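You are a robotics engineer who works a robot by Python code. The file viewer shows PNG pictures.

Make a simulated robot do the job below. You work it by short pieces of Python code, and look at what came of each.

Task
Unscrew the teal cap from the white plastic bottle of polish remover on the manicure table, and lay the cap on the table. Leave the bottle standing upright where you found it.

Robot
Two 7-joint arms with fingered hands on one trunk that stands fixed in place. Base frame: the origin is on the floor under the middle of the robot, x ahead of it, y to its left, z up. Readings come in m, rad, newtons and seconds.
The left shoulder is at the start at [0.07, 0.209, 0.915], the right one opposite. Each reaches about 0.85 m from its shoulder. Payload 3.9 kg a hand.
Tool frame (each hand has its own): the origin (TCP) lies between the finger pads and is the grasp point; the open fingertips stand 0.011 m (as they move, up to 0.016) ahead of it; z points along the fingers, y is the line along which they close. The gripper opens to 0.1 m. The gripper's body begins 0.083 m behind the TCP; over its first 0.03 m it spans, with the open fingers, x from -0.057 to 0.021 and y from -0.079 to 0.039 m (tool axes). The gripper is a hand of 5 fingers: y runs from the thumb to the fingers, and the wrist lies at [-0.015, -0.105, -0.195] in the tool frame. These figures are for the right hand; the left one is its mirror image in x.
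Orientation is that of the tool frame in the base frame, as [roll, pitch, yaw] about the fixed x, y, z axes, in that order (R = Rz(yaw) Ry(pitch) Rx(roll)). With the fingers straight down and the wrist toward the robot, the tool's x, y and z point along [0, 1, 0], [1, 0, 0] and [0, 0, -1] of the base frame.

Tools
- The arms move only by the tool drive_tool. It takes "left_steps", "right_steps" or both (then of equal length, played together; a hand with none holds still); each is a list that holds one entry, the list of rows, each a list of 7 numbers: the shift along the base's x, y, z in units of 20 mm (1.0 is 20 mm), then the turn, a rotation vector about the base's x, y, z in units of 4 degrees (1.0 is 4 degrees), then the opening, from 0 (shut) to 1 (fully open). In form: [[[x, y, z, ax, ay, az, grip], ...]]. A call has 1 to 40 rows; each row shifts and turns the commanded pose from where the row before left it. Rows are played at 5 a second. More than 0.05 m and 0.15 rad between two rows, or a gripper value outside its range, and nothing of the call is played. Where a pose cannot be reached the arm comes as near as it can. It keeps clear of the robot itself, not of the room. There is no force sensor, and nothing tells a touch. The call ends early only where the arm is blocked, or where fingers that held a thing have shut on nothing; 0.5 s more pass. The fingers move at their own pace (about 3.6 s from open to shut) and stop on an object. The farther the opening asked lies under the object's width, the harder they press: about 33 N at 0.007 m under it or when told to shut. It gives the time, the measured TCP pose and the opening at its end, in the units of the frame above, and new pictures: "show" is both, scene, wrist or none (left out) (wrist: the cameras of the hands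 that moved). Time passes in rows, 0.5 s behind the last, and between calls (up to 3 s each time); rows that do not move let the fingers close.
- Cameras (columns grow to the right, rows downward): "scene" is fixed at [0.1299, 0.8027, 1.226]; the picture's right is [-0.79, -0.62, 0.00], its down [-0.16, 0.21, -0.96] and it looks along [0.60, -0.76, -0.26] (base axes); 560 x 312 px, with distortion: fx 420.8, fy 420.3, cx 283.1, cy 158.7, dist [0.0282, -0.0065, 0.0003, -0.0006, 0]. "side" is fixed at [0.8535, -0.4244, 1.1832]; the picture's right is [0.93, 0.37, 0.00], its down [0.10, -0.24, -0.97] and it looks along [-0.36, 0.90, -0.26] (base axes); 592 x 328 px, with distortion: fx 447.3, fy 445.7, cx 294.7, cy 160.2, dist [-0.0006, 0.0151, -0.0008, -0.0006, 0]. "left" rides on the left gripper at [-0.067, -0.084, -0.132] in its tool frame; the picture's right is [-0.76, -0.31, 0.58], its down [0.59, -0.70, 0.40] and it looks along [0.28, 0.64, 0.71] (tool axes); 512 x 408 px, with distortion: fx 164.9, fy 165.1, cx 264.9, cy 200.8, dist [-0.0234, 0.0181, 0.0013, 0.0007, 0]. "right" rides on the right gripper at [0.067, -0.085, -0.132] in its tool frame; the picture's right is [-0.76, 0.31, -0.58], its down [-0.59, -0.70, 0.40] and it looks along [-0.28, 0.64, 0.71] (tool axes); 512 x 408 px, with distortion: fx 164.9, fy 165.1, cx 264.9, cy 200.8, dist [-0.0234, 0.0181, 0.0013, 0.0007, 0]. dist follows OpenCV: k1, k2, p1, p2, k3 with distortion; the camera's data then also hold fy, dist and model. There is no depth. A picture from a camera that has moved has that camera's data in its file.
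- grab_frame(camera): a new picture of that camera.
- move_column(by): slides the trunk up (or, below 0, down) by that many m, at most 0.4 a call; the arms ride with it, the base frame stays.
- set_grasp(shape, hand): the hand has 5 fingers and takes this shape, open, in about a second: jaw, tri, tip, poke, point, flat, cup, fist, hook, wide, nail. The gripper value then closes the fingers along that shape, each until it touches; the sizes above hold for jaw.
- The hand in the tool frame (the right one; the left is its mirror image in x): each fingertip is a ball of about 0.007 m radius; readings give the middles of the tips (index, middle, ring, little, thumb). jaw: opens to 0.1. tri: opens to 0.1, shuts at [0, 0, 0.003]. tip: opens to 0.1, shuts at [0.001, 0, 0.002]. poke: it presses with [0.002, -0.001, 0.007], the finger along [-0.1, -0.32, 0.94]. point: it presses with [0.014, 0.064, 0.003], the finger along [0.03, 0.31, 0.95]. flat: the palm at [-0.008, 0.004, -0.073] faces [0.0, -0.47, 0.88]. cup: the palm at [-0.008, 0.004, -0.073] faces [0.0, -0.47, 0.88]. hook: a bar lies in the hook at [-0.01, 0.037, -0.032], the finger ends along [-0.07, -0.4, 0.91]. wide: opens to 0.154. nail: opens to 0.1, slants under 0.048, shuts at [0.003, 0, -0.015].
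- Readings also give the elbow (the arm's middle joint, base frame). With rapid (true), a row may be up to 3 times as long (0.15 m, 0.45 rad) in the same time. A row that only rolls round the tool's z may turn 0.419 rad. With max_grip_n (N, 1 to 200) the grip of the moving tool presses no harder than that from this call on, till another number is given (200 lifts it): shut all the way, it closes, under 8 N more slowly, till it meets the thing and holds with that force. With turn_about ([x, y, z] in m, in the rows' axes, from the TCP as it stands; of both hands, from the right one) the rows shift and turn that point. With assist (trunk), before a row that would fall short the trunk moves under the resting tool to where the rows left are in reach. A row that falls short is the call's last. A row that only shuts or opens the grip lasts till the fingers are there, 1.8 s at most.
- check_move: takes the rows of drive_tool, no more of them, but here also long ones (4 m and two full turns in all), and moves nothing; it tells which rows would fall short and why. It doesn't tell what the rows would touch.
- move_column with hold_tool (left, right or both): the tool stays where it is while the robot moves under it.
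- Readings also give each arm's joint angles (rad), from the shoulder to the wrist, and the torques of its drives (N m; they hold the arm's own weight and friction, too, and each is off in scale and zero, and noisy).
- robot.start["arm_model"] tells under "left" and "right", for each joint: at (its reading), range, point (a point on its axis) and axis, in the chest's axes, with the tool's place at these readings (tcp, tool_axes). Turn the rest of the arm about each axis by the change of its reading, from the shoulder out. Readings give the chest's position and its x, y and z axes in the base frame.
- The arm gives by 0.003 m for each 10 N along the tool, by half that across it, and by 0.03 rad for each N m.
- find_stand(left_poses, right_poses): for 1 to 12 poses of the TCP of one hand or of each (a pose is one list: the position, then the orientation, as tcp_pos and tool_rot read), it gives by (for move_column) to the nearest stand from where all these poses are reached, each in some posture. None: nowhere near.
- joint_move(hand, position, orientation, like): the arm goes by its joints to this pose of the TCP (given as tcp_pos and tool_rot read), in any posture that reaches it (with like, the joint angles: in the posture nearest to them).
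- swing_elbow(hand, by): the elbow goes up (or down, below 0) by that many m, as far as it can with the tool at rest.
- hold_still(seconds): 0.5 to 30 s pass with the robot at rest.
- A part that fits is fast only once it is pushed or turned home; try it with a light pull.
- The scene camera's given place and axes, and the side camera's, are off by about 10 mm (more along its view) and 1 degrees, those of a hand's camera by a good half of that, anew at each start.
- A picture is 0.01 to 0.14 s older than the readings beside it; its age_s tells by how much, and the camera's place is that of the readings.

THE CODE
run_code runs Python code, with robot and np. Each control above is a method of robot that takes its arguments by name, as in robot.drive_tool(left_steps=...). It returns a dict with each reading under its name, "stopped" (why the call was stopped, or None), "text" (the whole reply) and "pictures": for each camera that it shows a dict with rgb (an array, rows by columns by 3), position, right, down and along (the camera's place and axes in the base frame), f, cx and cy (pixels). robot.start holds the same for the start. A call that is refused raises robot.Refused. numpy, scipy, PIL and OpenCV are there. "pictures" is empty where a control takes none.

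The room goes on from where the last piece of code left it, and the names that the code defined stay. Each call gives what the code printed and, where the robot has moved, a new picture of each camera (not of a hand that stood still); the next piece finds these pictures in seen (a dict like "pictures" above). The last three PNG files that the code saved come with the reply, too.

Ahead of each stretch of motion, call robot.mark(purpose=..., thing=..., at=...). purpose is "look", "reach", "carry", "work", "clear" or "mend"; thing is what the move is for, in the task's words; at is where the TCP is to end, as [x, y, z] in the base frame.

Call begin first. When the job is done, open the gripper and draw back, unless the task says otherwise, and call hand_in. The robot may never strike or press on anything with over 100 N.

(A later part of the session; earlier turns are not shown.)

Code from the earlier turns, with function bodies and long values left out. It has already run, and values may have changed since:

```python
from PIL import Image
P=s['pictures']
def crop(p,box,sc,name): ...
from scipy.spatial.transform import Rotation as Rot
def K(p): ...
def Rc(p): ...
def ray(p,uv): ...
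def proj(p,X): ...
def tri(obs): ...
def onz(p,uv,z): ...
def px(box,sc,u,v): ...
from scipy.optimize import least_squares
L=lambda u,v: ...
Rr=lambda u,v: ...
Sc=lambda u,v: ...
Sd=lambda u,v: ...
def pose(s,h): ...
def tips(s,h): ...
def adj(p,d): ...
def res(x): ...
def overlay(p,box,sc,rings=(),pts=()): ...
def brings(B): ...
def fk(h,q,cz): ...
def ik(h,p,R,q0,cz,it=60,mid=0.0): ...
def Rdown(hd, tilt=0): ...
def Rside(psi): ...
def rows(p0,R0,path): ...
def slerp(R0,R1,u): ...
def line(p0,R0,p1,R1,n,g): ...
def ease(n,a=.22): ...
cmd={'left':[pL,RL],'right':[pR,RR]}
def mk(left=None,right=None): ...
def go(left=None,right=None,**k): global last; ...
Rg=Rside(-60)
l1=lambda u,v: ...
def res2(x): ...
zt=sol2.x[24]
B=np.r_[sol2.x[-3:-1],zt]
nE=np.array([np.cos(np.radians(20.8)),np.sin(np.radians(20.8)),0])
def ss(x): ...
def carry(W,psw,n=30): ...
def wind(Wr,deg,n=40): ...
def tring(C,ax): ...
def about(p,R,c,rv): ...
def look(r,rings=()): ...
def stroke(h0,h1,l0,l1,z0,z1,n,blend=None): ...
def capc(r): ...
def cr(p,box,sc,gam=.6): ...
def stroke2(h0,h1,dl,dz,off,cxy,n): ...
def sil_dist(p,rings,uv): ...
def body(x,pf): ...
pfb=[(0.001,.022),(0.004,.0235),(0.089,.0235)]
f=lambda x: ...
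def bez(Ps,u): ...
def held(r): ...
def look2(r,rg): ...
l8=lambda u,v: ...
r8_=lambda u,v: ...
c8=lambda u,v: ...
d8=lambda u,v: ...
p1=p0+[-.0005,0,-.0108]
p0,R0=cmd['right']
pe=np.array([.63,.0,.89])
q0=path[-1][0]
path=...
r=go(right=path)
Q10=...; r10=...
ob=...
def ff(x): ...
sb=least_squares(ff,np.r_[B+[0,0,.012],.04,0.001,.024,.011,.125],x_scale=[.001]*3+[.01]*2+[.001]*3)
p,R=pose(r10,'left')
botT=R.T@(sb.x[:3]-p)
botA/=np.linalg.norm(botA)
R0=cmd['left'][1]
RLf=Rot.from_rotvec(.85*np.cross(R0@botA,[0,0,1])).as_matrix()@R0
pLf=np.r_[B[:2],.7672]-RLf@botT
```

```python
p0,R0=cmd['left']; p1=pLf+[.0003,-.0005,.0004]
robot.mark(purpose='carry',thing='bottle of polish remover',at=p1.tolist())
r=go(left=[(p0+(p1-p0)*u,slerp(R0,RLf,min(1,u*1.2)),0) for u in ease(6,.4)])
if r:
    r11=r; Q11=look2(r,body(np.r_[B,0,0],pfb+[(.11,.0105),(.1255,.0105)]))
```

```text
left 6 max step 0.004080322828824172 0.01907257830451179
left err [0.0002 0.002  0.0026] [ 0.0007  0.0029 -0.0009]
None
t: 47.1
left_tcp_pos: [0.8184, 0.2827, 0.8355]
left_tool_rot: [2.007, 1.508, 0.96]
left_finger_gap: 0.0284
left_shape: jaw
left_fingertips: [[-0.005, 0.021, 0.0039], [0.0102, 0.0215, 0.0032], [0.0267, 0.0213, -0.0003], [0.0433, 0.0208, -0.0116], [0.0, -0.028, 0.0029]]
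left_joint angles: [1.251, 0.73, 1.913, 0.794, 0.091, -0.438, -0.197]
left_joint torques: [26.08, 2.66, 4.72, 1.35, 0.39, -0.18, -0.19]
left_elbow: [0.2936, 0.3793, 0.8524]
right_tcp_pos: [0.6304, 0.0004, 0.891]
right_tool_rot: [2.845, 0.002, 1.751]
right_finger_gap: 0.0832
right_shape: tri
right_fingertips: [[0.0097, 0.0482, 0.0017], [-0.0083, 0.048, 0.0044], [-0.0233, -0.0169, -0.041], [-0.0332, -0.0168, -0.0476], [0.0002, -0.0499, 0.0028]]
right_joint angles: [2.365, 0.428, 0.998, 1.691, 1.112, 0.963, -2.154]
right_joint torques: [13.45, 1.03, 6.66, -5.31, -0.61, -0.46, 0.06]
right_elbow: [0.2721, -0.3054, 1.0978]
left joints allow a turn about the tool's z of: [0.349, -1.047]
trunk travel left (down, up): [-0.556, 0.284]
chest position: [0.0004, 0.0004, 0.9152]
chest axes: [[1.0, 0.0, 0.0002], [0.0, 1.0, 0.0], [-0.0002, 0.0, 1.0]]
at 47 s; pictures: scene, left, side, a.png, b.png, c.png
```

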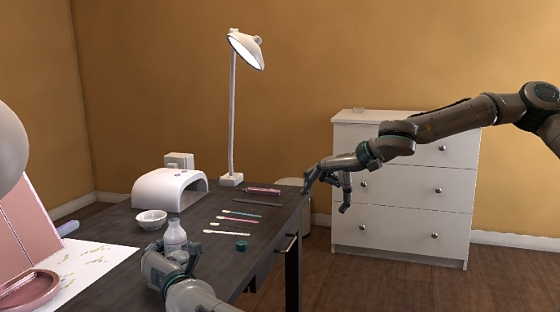

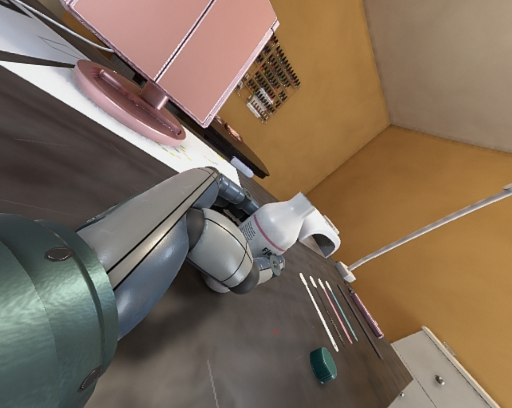

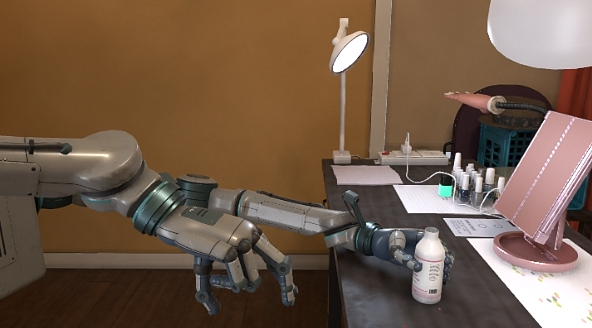

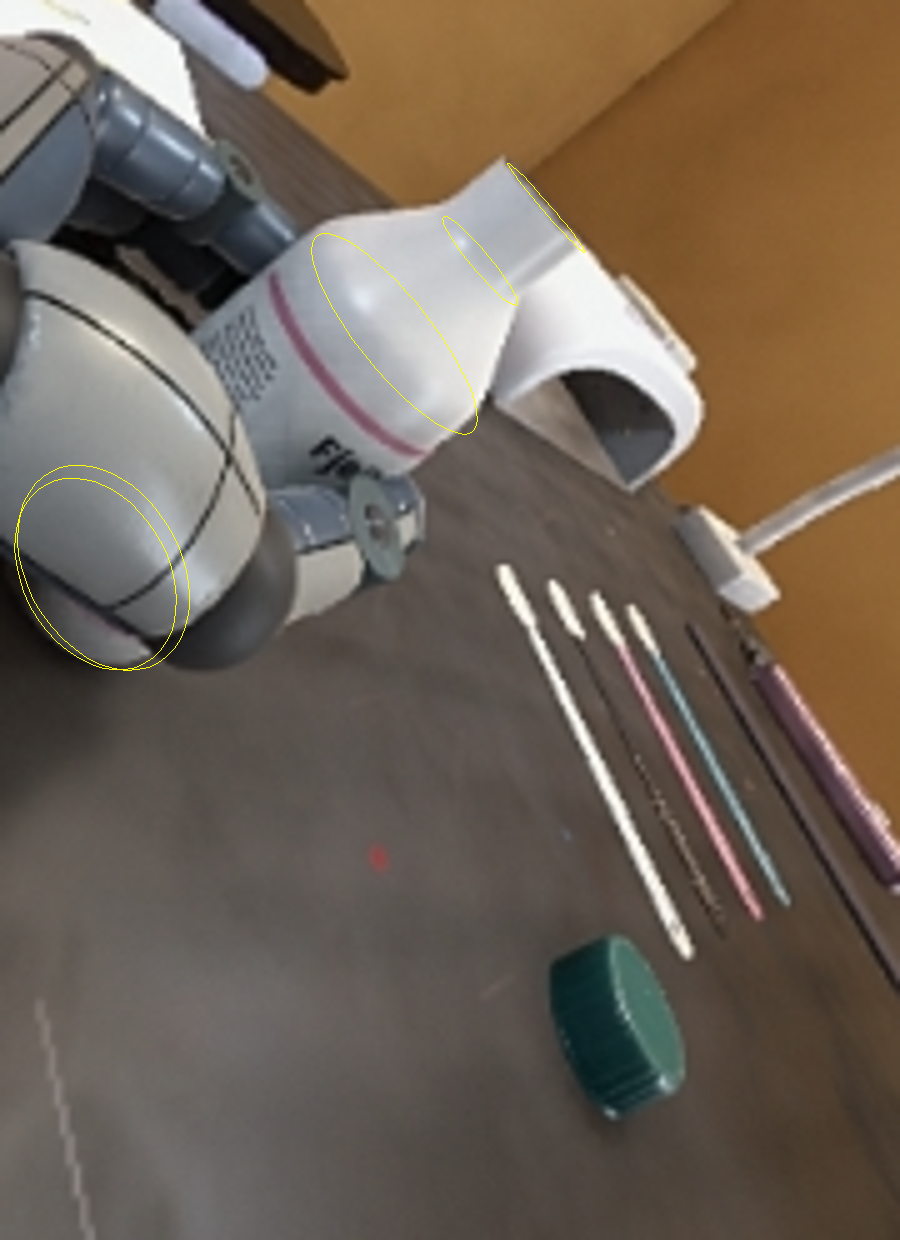

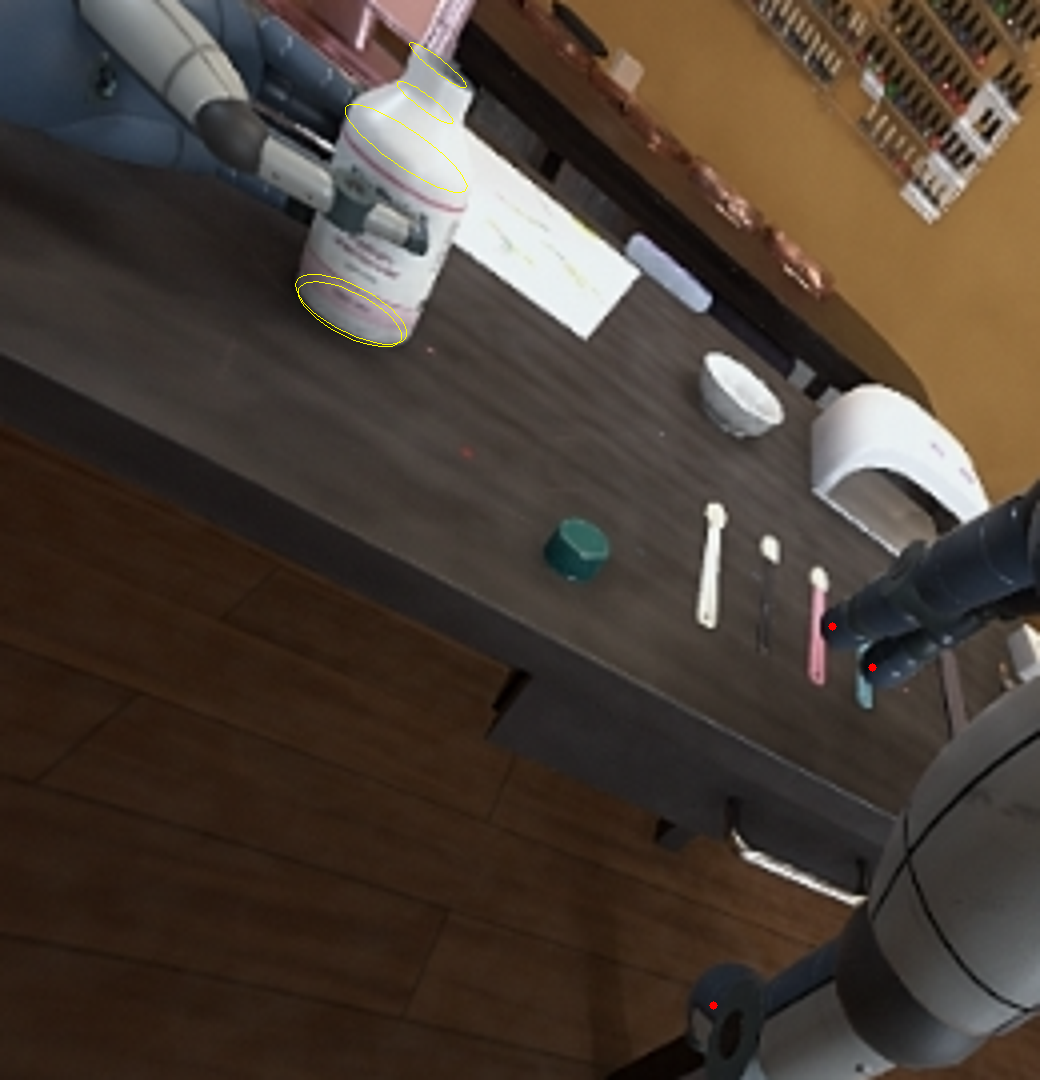

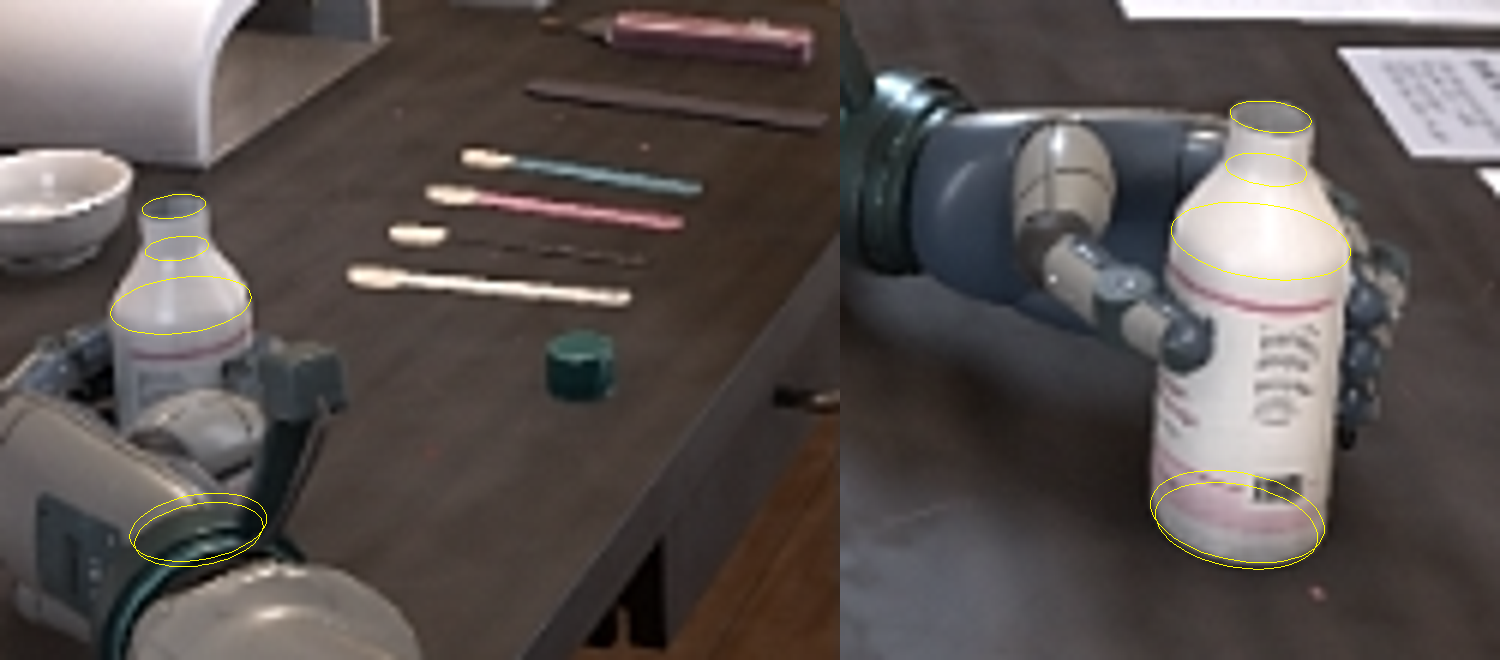

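```python
p0,R0=cmd['left']; pe=np.array([.70,.39,.90])
robot.mark(purpose='clear',thing='bottle of polish remover',at=pe.tolist())
path=[(p0+[0,0,.002*min(1,(i+1)/3)]-.004*Rg[:,1]*ss((i-4)/5),R0,g) for i,g in enumerate(np.linspace(.34,.84,10))]
q0=path[-1][0]
path+=[(bez([q0,q0-.09*Rg[:,2]+[0,0,.012],pe+[.045,-.02,-.03],pe],u),slerp(R0,Rside(-62),u),min(1,.84+.055*(i+1))) for i,u in enumerate(ease(14,.4))]
r=go(left=path)
if r:
    r12=r; Q12=look2(r,[])
    Image.fromarray(np.hstack([cr(P['side'],(390,210,470,310),8,1),cr(Q12['side'],(390,210,470,310),8,1)])).save('a.png')
    Image.fromarray(np.vstack([cr(P['scene'],(0,150,330,312),4,1),cr(Q12['scene'],(0,150,330,312),4,1)])).save('c.png')
```

```text
left 24 max step 0.020892072679565936 0.00870810671305169
left err [-0.0013 -0.0004  0.0014] [ 0.0025  0.0013 -0.0029]
None
t: 53.1
left_tcp_pos: [0.6987, 0.3896, 0.9014]
left_tool_rot: [3.122, 1.568, 2.037]
left_finger_gap: 0.0995
left_shape: jaw
left_fingertips: [[-0.0069, 0.0565, -0.0006], [0.0111, 0.0563, 0.0044], [0.0276, 0.058, 0.0002], [0.0429, 0.0538, -0.0213], [-0.0002, -0.0576, 0.0029]]
left_joint angles: [1.335, 1.278, 1.794, 1.265, 0.115, -0.531, 0.086]
left_joint torques: [20.5, 3.96, 6.43, 0.34, 0.46, 0.04, -0.07]
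left_elbow: [0.179, 0.4767, 0.8956]
right_tcp_pos: [0.6305, 0.0003, 0.8909]
right_tool_rot: [2.845, 0.0, 1.752]
right_finger_gap: 0.0832
right_shape: tri
right_fingertips: [[0.0097, 0.0482, 0.0017], [-0.0083, 0.048, 0.0044], [-0.0233, -0.0169, -0.041], [-0.0332, -0.0168, -0.0476], [0.0002, -0.0499, 0.0028]]
right_joint angles: [2.365, 0.428, 0.998, 1.691, 1.112, 0.963, -2.154]
right_joint torques: [13.66, 0.72, 6.68, -5.12, -0.57, -0.45, 0.07]
right_elbow: [0.2721, -0.3054, 1.0978]
left joints allow a turn about the tool's z of: [1.047, -1.396]
trunk travel left (down, up): [-0.556, 0.284]
chest position: [0.0005, 0.0004, 0.9151]
chest axes: [[1.0, 0.0, 0.0], [0.0, 1.0, 0.0], [0.0, 0.0, 1.0]]
at 53 s; pictures: scene, left, side, b.png, a.png, c.png
```

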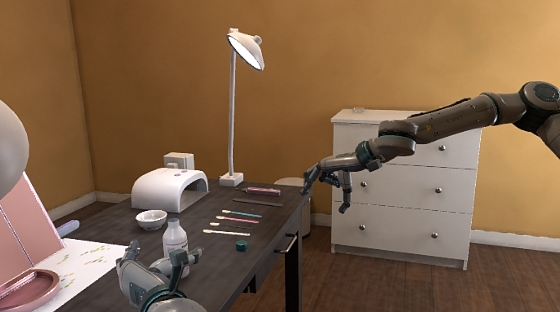

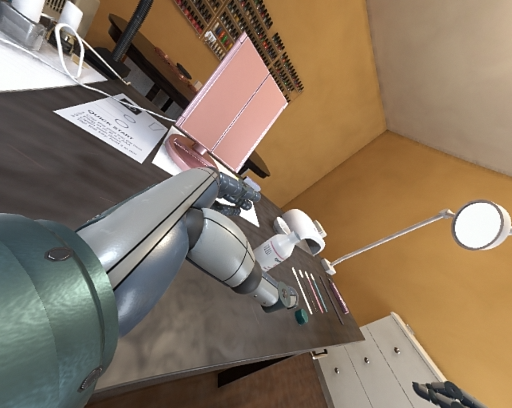

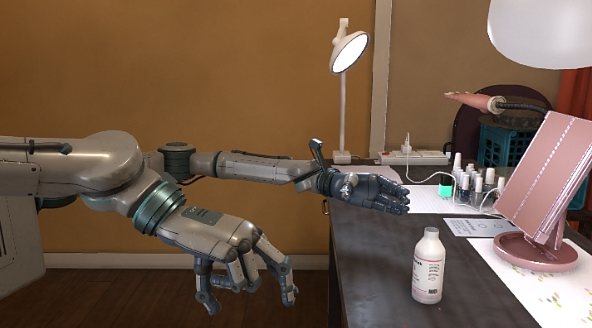

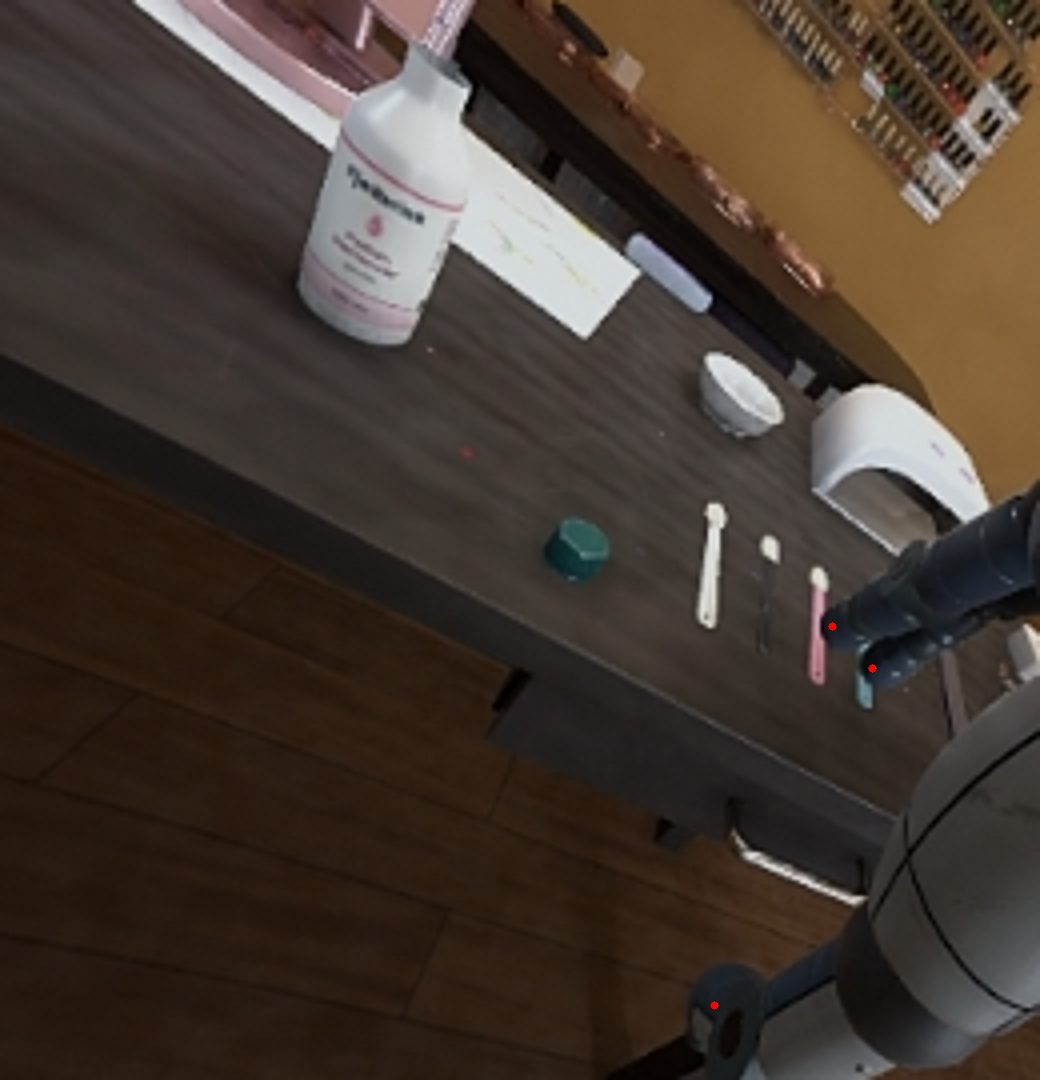

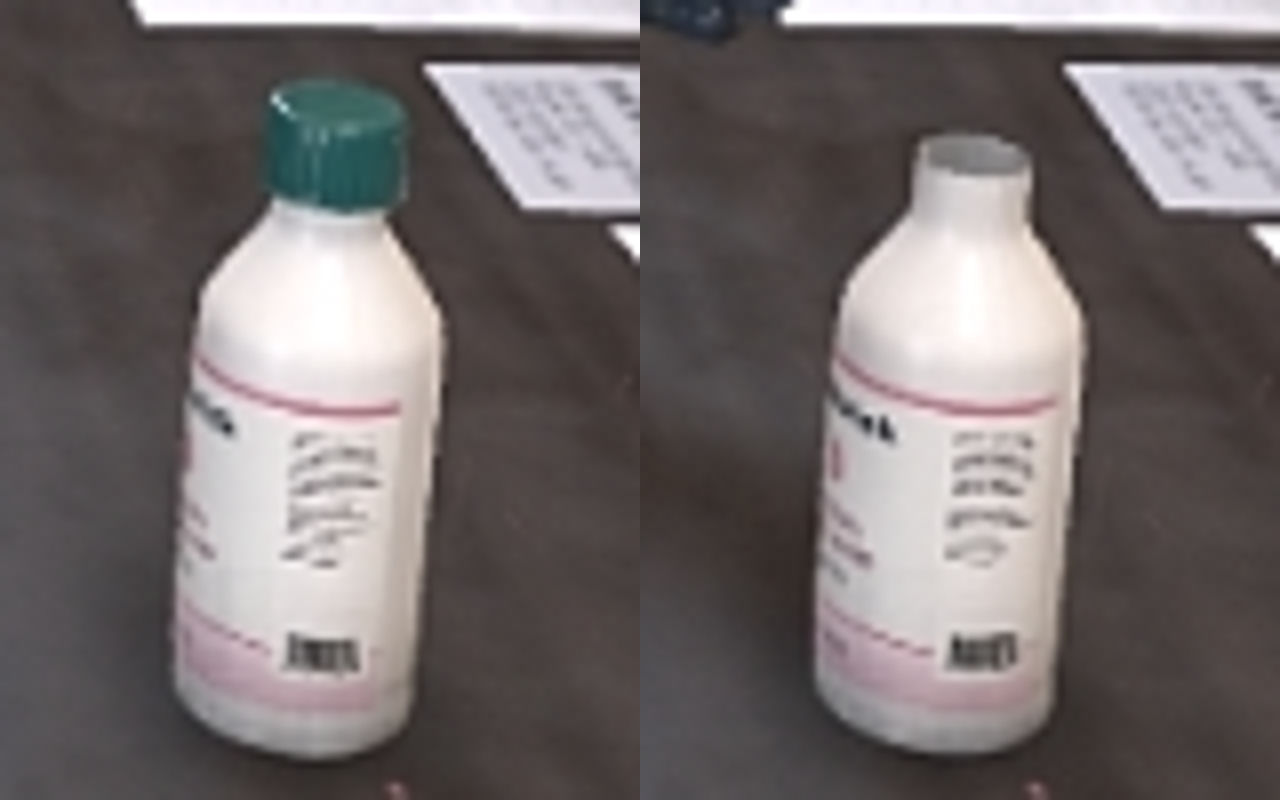

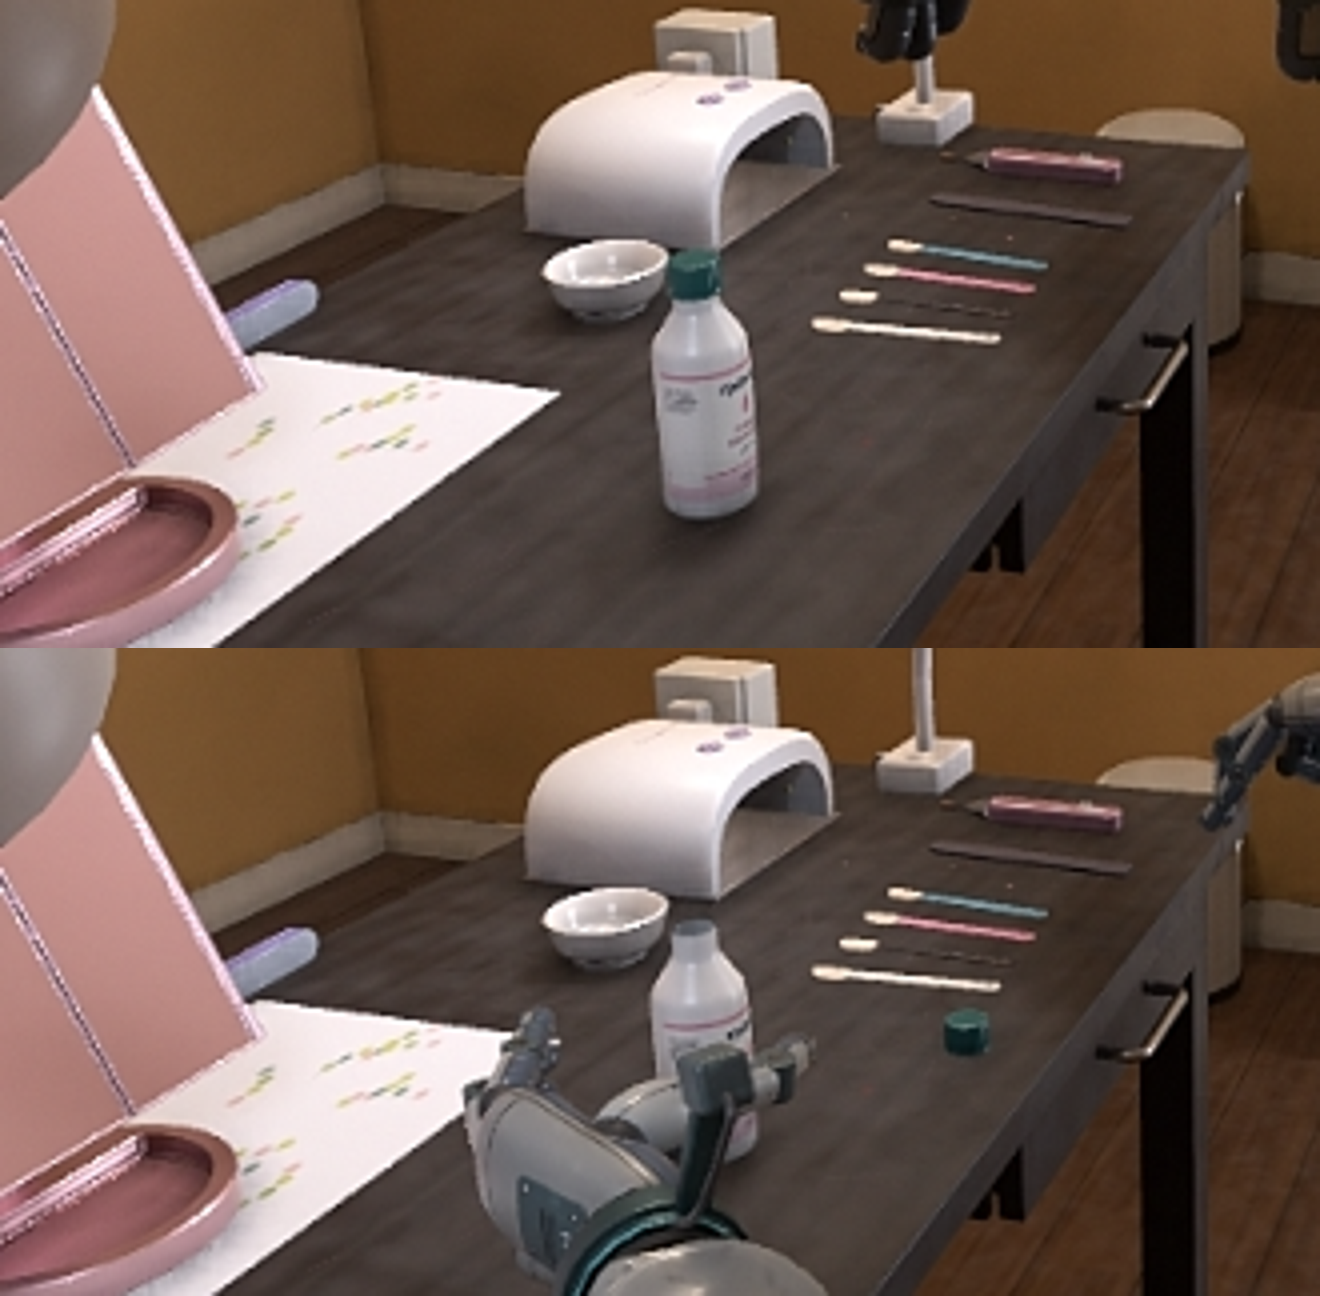

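Request:
hand_in()

```text
Handed in.
```

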